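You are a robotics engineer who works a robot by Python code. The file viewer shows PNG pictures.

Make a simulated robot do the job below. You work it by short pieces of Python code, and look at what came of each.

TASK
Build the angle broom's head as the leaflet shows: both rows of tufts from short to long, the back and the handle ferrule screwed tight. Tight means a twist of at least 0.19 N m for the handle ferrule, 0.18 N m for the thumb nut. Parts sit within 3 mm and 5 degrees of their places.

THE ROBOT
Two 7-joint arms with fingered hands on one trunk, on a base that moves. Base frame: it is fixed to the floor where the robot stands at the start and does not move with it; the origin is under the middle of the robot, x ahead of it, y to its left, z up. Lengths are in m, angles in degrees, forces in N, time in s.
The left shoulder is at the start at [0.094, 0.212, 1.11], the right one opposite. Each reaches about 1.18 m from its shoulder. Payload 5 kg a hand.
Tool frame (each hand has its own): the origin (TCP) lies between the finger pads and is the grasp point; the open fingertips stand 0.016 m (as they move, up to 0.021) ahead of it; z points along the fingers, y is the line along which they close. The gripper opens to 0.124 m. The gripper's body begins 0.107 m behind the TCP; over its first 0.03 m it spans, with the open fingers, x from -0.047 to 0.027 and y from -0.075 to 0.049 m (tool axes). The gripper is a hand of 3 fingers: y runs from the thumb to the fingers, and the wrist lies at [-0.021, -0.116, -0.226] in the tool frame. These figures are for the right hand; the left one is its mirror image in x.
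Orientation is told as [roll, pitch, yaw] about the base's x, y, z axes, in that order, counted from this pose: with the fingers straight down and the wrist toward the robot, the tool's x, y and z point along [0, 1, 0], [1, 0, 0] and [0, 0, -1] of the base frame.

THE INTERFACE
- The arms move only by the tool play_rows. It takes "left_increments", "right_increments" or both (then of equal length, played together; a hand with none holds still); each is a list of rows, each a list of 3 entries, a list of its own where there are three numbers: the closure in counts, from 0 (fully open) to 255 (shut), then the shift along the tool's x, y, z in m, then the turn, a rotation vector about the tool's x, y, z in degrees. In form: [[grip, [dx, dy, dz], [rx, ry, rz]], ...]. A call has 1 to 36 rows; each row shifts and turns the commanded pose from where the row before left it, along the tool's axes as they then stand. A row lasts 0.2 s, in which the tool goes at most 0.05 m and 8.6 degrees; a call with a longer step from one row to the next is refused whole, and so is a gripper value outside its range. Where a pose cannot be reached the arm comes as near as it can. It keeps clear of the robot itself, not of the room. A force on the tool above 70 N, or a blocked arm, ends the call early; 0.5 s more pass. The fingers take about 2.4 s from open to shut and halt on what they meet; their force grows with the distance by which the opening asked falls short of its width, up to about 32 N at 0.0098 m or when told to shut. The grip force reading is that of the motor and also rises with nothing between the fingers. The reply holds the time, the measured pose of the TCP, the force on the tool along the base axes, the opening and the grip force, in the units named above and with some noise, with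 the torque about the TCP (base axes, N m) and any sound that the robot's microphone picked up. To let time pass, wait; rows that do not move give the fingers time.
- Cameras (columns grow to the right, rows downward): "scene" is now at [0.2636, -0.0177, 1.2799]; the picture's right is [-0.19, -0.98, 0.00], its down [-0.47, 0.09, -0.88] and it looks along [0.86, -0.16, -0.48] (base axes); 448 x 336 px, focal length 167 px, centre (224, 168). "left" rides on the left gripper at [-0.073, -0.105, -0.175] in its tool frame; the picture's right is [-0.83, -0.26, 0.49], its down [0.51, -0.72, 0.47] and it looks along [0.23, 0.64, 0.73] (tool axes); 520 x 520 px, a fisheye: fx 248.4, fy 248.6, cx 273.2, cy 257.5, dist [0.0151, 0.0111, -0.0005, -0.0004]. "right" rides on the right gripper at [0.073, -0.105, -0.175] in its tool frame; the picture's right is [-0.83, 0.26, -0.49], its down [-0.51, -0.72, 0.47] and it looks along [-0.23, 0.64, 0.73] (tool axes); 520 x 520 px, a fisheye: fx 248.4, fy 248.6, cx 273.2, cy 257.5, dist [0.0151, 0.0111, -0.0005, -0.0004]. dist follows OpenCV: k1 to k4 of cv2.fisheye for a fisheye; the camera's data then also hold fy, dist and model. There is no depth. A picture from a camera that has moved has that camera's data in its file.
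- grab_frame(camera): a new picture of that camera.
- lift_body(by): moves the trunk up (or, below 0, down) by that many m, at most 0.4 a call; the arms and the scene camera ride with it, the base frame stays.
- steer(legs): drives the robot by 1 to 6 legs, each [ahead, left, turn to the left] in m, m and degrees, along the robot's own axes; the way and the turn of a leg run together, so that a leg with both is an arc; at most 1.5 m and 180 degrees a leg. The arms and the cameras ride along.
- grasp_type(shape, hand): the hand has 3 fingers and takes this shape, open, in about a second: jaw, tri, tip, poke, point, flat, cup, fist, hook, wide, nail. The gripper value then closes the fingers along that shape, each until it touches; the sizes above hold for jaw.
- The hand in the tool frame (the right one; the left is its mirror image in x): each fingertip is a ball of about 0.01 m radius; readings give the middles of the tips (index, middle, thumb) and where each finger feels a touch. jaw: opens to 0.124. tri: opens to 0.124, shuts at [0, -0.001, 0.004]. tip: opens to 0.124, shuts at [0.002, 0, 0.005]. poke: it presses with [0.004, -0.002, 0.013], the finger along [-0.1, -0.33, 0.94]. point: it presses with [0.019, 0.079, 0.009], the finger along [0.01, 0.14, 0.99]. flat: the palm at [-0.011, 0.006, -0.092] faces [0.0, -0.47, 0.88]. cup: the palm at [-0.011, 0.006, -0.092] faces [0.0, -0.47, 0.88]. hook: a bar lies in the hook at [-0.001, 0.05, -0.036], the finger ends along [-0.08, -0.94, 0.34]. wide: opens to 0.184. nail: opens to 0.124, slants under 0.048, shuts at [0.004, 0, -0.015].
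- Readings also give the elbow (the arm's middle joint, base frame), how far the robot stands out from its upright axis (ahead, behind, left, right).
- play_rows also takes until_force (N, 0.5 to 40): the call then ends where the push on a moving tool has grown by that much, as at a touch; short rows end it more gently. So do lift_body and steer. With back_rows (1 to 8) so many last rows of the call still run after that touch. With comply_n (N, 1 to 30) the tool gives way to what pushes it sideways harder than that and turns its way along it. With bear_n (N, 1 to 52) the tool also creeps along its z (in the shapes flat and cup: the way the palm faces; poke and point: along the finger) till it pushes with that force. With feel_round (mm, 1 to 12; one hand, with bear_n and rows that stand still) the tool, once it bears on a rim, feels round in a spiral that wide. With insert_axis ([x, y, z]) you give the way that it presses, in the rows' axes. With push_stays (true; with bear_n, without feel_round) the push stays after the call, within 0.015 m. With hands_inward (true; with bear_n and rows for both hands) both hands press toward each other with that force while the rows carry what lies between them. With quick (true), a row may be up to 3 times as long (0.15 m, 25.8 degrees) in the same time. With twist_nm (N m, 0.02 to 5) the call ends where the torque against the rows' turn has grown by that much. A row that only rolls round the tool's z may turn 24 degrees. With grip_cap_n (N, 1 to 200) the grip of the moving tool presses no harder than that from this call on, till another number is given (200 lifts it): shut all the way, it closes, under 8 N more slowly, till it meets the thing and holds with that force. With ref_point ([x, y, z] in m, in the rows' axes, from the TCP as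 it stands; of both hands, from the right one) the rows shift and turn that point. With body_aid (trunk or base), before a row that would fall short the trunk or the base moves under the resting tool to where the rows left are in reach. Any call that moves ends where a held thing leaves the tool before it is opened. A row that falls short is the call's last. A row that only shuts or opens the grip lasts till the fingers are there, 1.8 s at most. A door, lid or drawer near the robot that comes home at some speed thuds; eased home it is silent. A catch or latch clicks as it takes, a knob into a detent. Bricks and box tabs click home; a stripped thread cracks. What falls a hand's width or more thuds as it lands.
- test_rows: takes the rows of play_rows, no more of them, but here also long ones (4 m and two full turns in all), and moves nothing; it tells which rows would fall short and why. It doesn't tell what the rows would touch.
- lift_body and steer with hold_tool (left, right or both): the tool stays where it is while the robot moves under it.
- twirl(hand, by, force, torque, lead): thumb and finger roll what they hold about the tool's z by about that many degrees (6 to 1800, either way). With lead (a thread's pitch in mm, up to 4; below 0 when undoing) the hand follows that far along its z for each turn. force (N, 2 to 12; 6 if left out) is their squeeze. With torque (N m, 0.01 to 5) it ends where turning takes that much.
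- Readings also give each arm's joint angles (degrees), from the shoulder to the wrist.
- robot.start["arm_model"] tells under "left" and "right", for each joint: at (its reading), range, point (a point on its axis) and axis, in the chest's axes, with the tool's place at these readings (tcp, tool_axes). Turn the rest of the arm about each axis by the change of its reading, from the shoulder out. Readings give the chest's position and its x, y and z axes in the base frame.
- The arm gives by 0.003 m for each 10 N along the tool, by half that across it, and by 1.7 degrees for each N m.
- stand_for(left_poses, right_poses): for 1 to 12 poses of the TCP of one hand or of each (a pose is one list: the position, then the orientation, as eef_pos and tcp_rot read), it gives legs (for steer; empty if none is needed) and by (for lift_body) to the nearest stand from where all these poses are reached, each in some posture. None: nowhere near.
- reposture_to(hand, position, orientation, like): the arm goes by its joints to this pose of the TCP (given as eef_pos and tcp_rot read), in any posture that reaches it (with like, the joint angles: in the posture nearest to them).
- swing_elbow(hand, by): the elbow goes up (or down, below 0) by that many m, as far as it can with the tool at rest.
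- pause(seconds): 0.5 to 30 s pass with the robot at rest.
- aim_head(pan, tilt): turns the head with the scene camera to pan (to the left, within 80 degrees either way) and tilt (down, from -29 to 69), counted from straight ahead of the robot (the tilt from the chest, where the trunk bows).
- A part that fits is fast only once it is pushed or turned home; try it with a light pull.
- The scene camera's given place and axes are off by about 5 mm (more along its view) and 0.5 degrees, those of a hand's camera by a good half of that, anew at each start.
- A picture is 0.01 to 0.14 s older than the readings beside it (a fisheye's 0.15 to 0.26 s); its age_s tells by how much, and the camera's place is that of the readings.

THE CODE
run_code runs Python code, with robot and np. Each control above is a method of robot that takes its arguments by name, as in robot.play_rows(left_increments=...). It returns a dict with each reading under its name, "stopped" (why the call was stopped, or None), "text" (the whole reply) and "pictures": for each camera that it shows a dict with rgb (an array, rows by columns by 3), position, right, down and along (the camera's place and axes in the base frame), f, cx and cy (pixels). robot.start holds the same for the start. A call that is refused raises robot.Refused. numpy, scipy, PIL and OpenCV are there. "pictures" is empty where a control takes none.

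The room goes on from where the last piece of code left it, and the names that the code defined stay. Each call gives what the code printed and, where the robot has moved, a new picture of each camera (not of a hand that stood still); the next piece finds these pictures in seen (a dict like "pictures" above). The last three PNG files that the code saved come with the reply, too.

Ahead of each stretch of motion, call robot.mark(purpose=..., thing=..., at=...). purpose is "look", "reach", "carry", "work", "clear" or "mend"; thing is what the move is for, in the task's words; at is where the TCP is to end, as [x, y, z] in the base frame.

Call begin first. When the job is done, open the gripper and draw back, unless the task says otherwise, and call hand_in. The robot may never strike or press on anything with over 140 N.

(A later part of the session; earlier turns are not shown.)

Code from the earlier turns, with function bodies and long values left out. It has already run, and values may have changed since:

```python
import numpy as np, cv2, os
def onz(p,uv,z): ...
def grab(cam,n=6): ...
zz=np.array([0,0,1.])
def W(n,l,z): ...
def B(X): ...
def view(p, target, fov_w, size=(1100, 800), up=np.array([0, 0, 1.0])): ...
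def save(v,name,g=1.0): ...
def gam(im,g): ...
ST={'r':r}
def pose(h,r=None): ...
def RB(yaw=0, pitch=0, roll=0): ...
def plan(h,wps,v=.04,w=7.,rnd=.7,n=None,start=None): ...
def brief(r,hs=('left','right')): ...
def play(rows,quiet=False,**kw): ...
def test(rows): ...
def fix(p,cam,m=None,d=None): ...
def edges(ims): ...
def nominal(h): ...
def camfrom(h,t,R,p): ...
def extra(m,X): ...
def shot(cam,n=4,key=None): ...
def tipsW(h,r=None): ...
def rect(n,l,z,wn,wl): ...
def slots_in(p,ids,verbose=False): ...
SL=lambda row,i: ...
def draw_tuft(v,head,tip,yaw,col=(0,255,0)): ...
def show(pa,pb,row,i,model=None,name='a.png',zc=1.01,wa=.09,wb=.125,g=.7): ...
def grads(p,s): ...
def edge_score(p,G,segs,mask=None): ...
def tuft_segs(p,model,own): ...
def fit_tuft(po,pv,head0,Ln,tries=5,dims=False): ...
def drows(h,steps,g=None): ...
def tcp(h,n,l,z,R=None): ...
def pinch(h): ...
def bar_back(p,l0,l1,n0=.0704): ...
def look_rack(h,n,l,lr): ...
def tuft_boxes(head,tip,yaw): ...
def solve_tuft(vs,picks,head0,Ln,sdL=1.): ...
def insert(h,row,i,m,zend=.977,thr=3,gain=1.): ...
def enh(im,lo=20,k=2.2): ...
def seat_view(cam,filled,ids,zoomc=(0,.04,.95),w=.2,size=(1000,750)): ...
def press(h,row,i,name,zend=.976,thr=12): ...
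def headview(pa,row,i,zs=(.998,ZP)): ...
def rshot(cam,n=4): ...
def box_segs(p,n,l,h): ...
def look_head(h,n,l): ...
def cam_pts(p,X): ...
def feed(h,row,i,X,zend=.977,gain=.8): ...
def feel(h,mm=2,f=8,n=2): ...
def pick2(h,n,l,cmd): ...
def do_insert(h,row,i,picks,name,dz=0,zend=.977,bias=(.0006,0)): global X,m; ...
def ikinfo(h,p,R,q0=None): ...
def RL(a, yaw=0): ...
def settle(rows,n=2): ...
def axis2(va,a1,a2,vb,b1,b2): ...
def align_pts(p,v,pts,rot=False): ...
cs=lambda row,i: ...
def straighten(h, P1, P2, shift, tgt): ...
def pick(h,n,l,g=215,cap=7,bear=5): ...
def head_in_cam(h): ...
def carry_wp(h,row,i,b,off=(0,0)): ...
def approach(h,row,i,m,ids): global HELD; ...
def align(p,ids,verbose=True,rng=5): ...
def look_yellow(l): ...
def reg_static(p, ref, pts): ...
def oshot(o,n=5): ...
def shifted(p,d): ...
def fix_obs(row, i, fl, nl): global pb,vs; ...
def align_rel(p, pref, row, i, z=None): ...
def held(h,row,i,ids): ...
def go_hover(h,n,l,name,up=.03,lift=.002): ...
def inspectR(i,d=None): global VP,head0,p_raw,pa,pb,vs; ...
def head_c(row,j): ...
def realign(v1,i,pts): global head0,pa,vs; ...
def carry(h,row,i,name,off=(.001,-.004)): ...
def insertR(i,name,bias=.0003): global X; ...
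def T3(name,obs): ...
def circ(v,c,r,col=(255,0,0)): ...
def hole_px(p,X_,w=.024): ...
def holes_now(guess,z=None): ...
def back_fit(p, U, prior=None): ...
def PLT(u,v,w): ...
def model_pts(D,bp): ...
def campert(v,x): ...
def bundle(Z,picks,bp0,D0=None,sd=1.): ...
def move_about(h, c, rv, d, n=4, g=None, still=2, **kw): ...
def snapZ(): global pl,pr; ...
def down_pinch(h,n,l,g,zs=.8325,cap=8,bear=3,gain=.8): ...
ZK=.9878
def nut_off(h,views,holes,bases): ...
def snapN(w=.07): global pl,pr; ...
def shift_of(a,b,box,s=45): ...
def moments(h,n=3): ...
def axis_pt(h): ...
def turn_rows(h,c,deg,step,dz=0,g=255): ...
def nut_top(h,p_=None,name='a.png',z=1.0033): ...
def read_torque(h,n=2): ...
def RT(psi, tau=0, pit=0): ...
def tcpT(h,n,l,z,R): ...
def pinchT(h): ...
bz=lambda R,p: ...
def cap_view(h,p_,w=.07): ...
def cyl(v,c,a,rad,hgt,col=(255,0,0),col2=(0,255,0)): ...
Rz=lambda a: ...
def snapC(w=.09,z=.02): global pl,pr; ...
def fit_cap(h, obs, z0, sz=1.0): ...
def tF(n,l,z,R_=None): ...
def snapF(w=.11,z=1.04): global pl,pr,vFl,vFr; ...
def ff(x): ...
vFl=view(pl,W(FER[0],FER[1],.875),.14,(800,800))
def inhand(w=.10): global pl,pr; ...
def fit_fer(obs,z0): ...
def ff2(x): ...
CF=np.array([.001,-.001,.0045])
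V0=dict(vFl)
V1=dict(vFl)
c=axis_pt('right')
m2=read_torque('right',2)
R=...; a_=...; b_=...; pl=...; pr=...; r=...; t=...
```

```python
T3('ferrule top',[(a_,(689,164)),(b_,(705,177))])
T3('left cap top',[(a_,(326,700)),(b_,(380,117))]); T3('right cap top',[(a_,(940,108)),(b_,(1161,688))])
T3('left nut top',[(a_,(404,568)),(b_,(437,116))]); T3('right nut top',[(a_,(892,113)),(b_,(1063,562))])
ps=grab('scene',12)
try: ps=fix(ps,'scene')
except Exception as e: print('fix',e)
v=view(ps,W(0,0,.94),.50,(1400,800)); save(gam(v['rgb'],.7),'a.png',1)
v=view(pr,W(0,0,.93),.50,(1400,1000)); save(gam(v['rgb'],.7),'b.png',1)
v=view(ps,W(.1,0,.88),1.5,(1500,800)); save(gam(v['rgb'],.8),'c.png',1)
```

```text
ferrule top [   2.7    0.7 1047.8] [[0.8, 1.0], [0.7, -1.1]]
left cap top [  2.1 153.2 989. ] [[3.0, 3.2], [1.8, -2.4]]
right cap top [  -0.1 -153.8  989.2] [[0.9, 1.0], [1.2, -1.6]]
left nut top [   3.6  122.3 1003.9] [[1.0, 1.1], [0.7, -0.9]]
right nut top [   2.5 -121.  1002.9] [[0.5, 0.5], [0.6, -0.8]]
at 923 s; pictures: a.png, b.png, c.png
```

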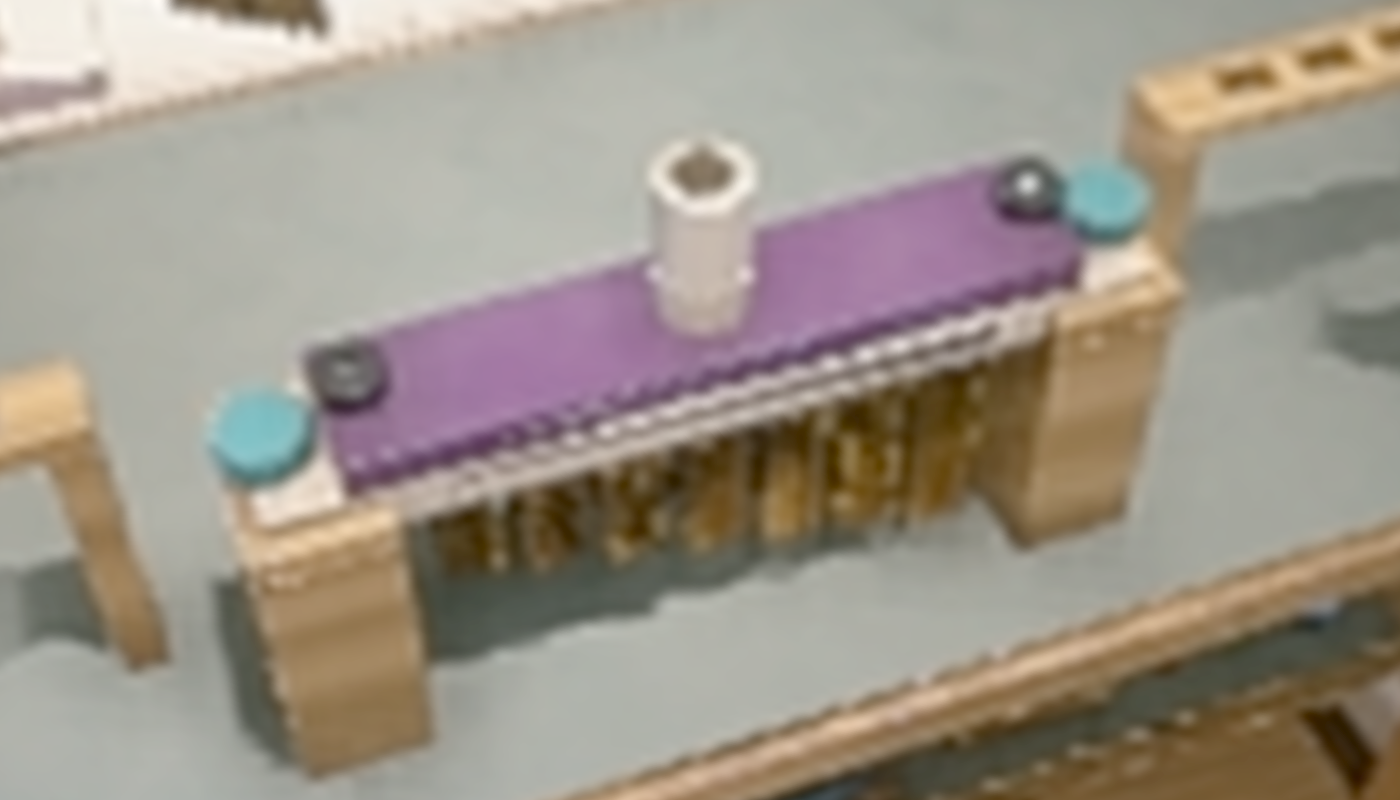

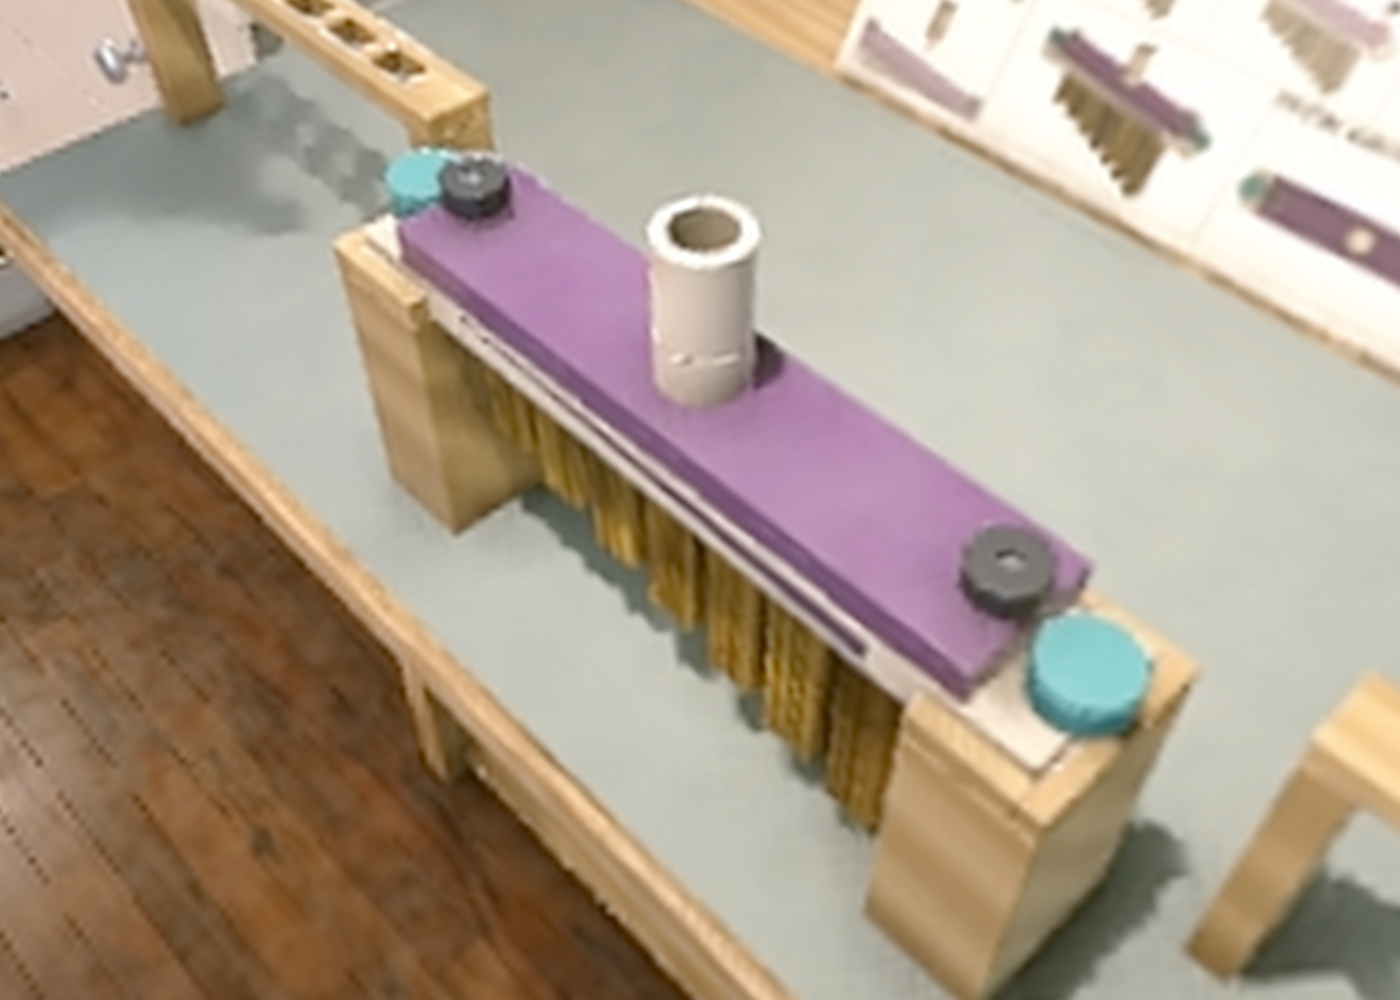

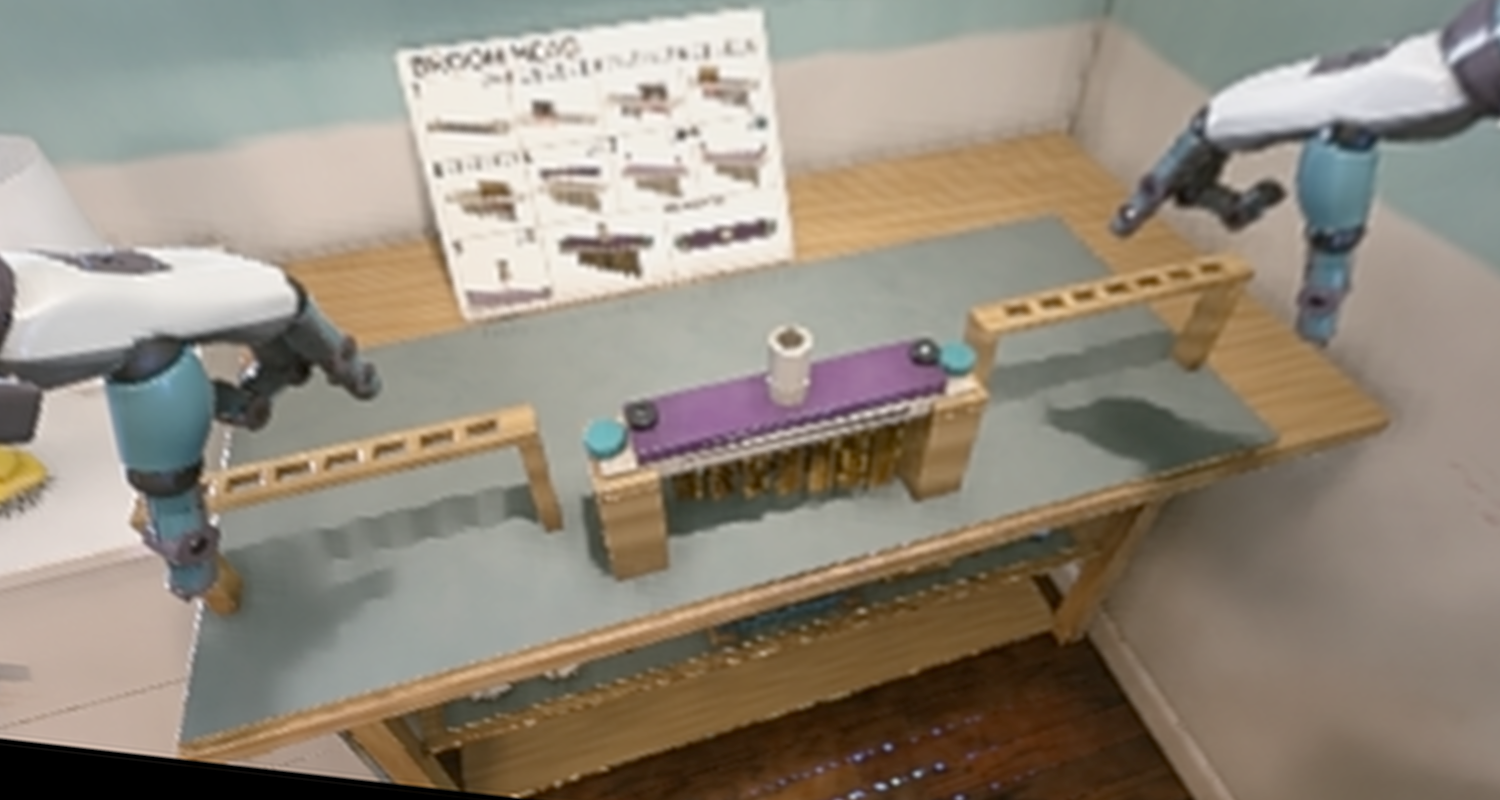

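```python
ims=[]
for p_ in (pl,pr):
    v=view(p_,W(.0027,.0005,1.012),.10,(700,800)); v['rgb']=gam(v['rgb'],.9); cyl(v,W(.0027,.0005,ZK+.0585),zz,.0163,.0585); ims.append(v['rgb'])
save(np.hstack(ims),'a.png',1)
```

```text
at 923 s; pictures: a.png
```

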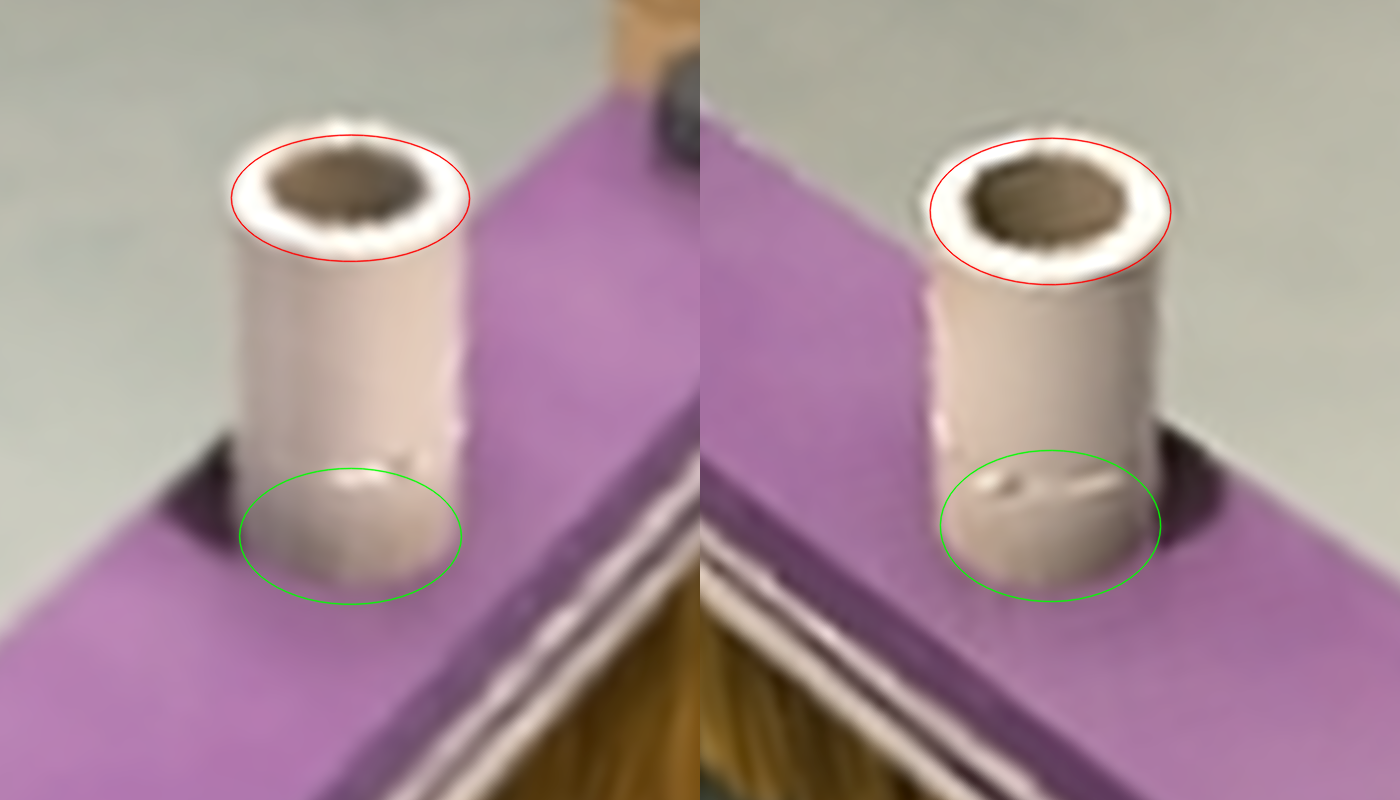

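```python
ims=[]
for p_ in (pl,pr):
    v=view(p_,W(.0027,.0005,.99),.33,(1500,1000)); v['rgb']=gam(v['rgb'],.9); ims.append(v)
vA,vB=ims
save(vA['rgb'],'a.png',1); save(vB['rgb'],'b.png',1)
```

```text
at 923 s; pictures: a.png, b.png
```

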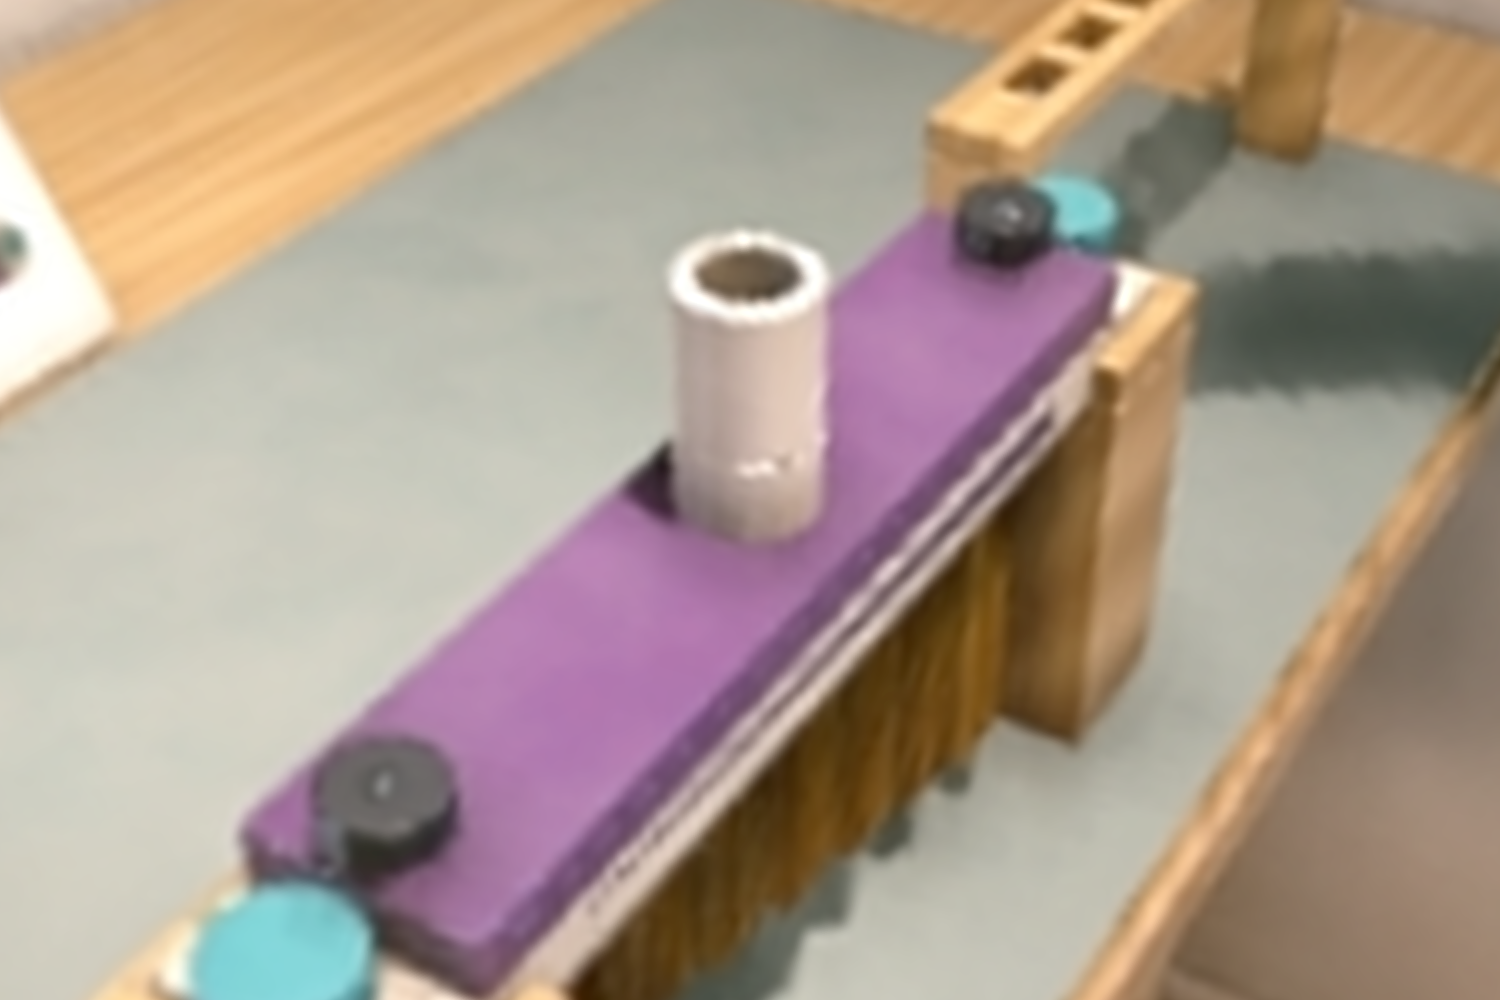

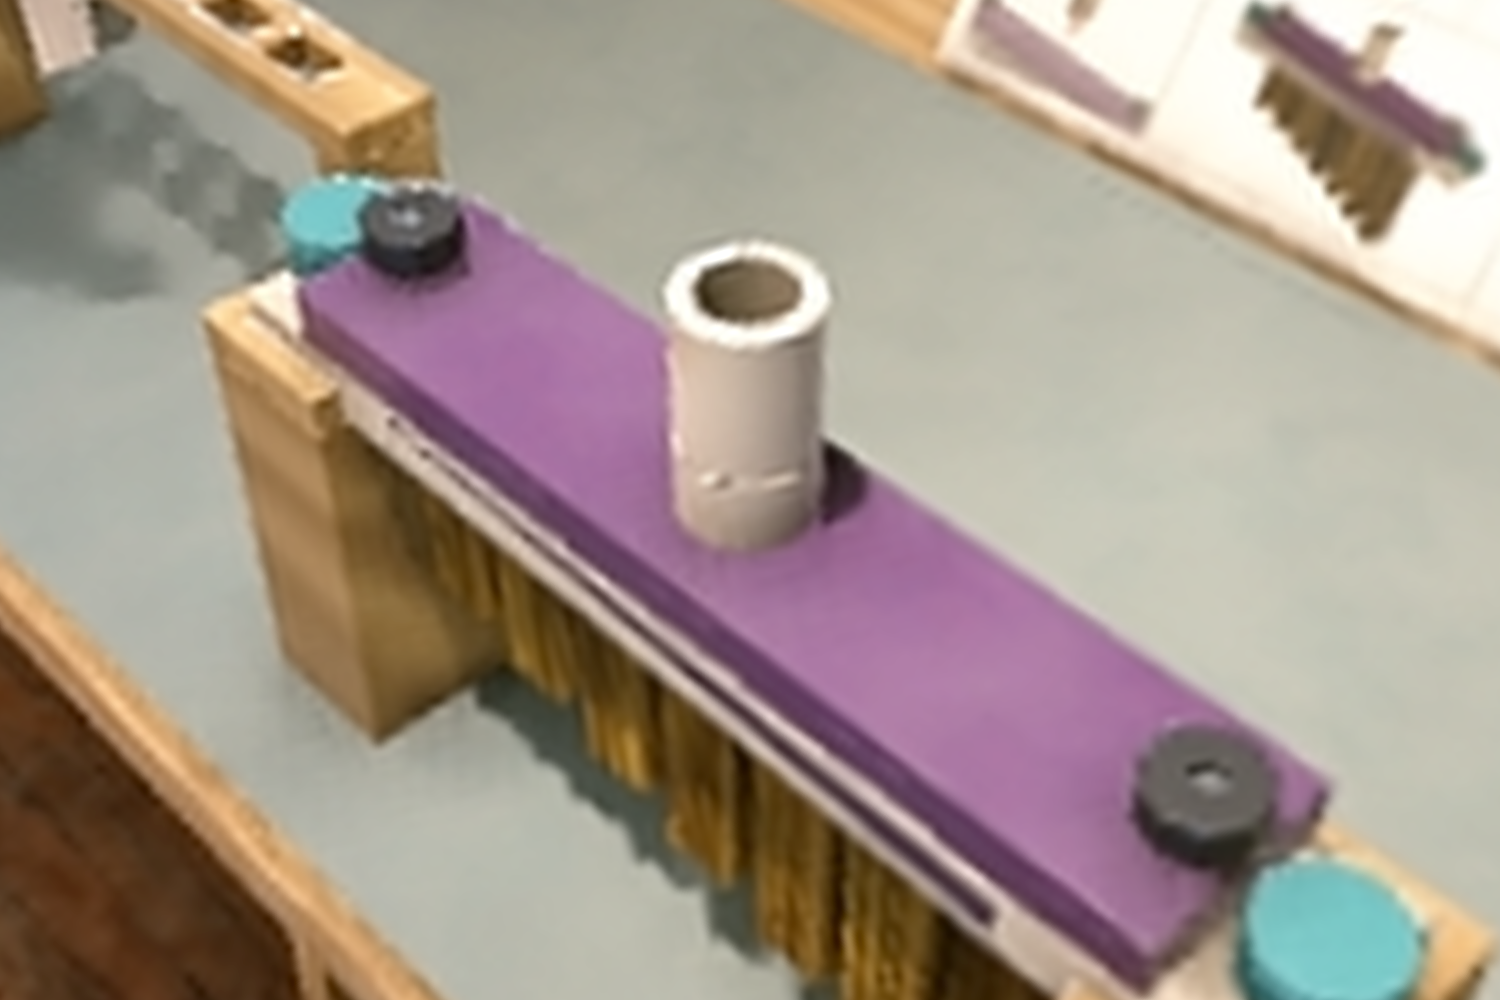

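Request:
hand_in()

```text
Handed in.
```

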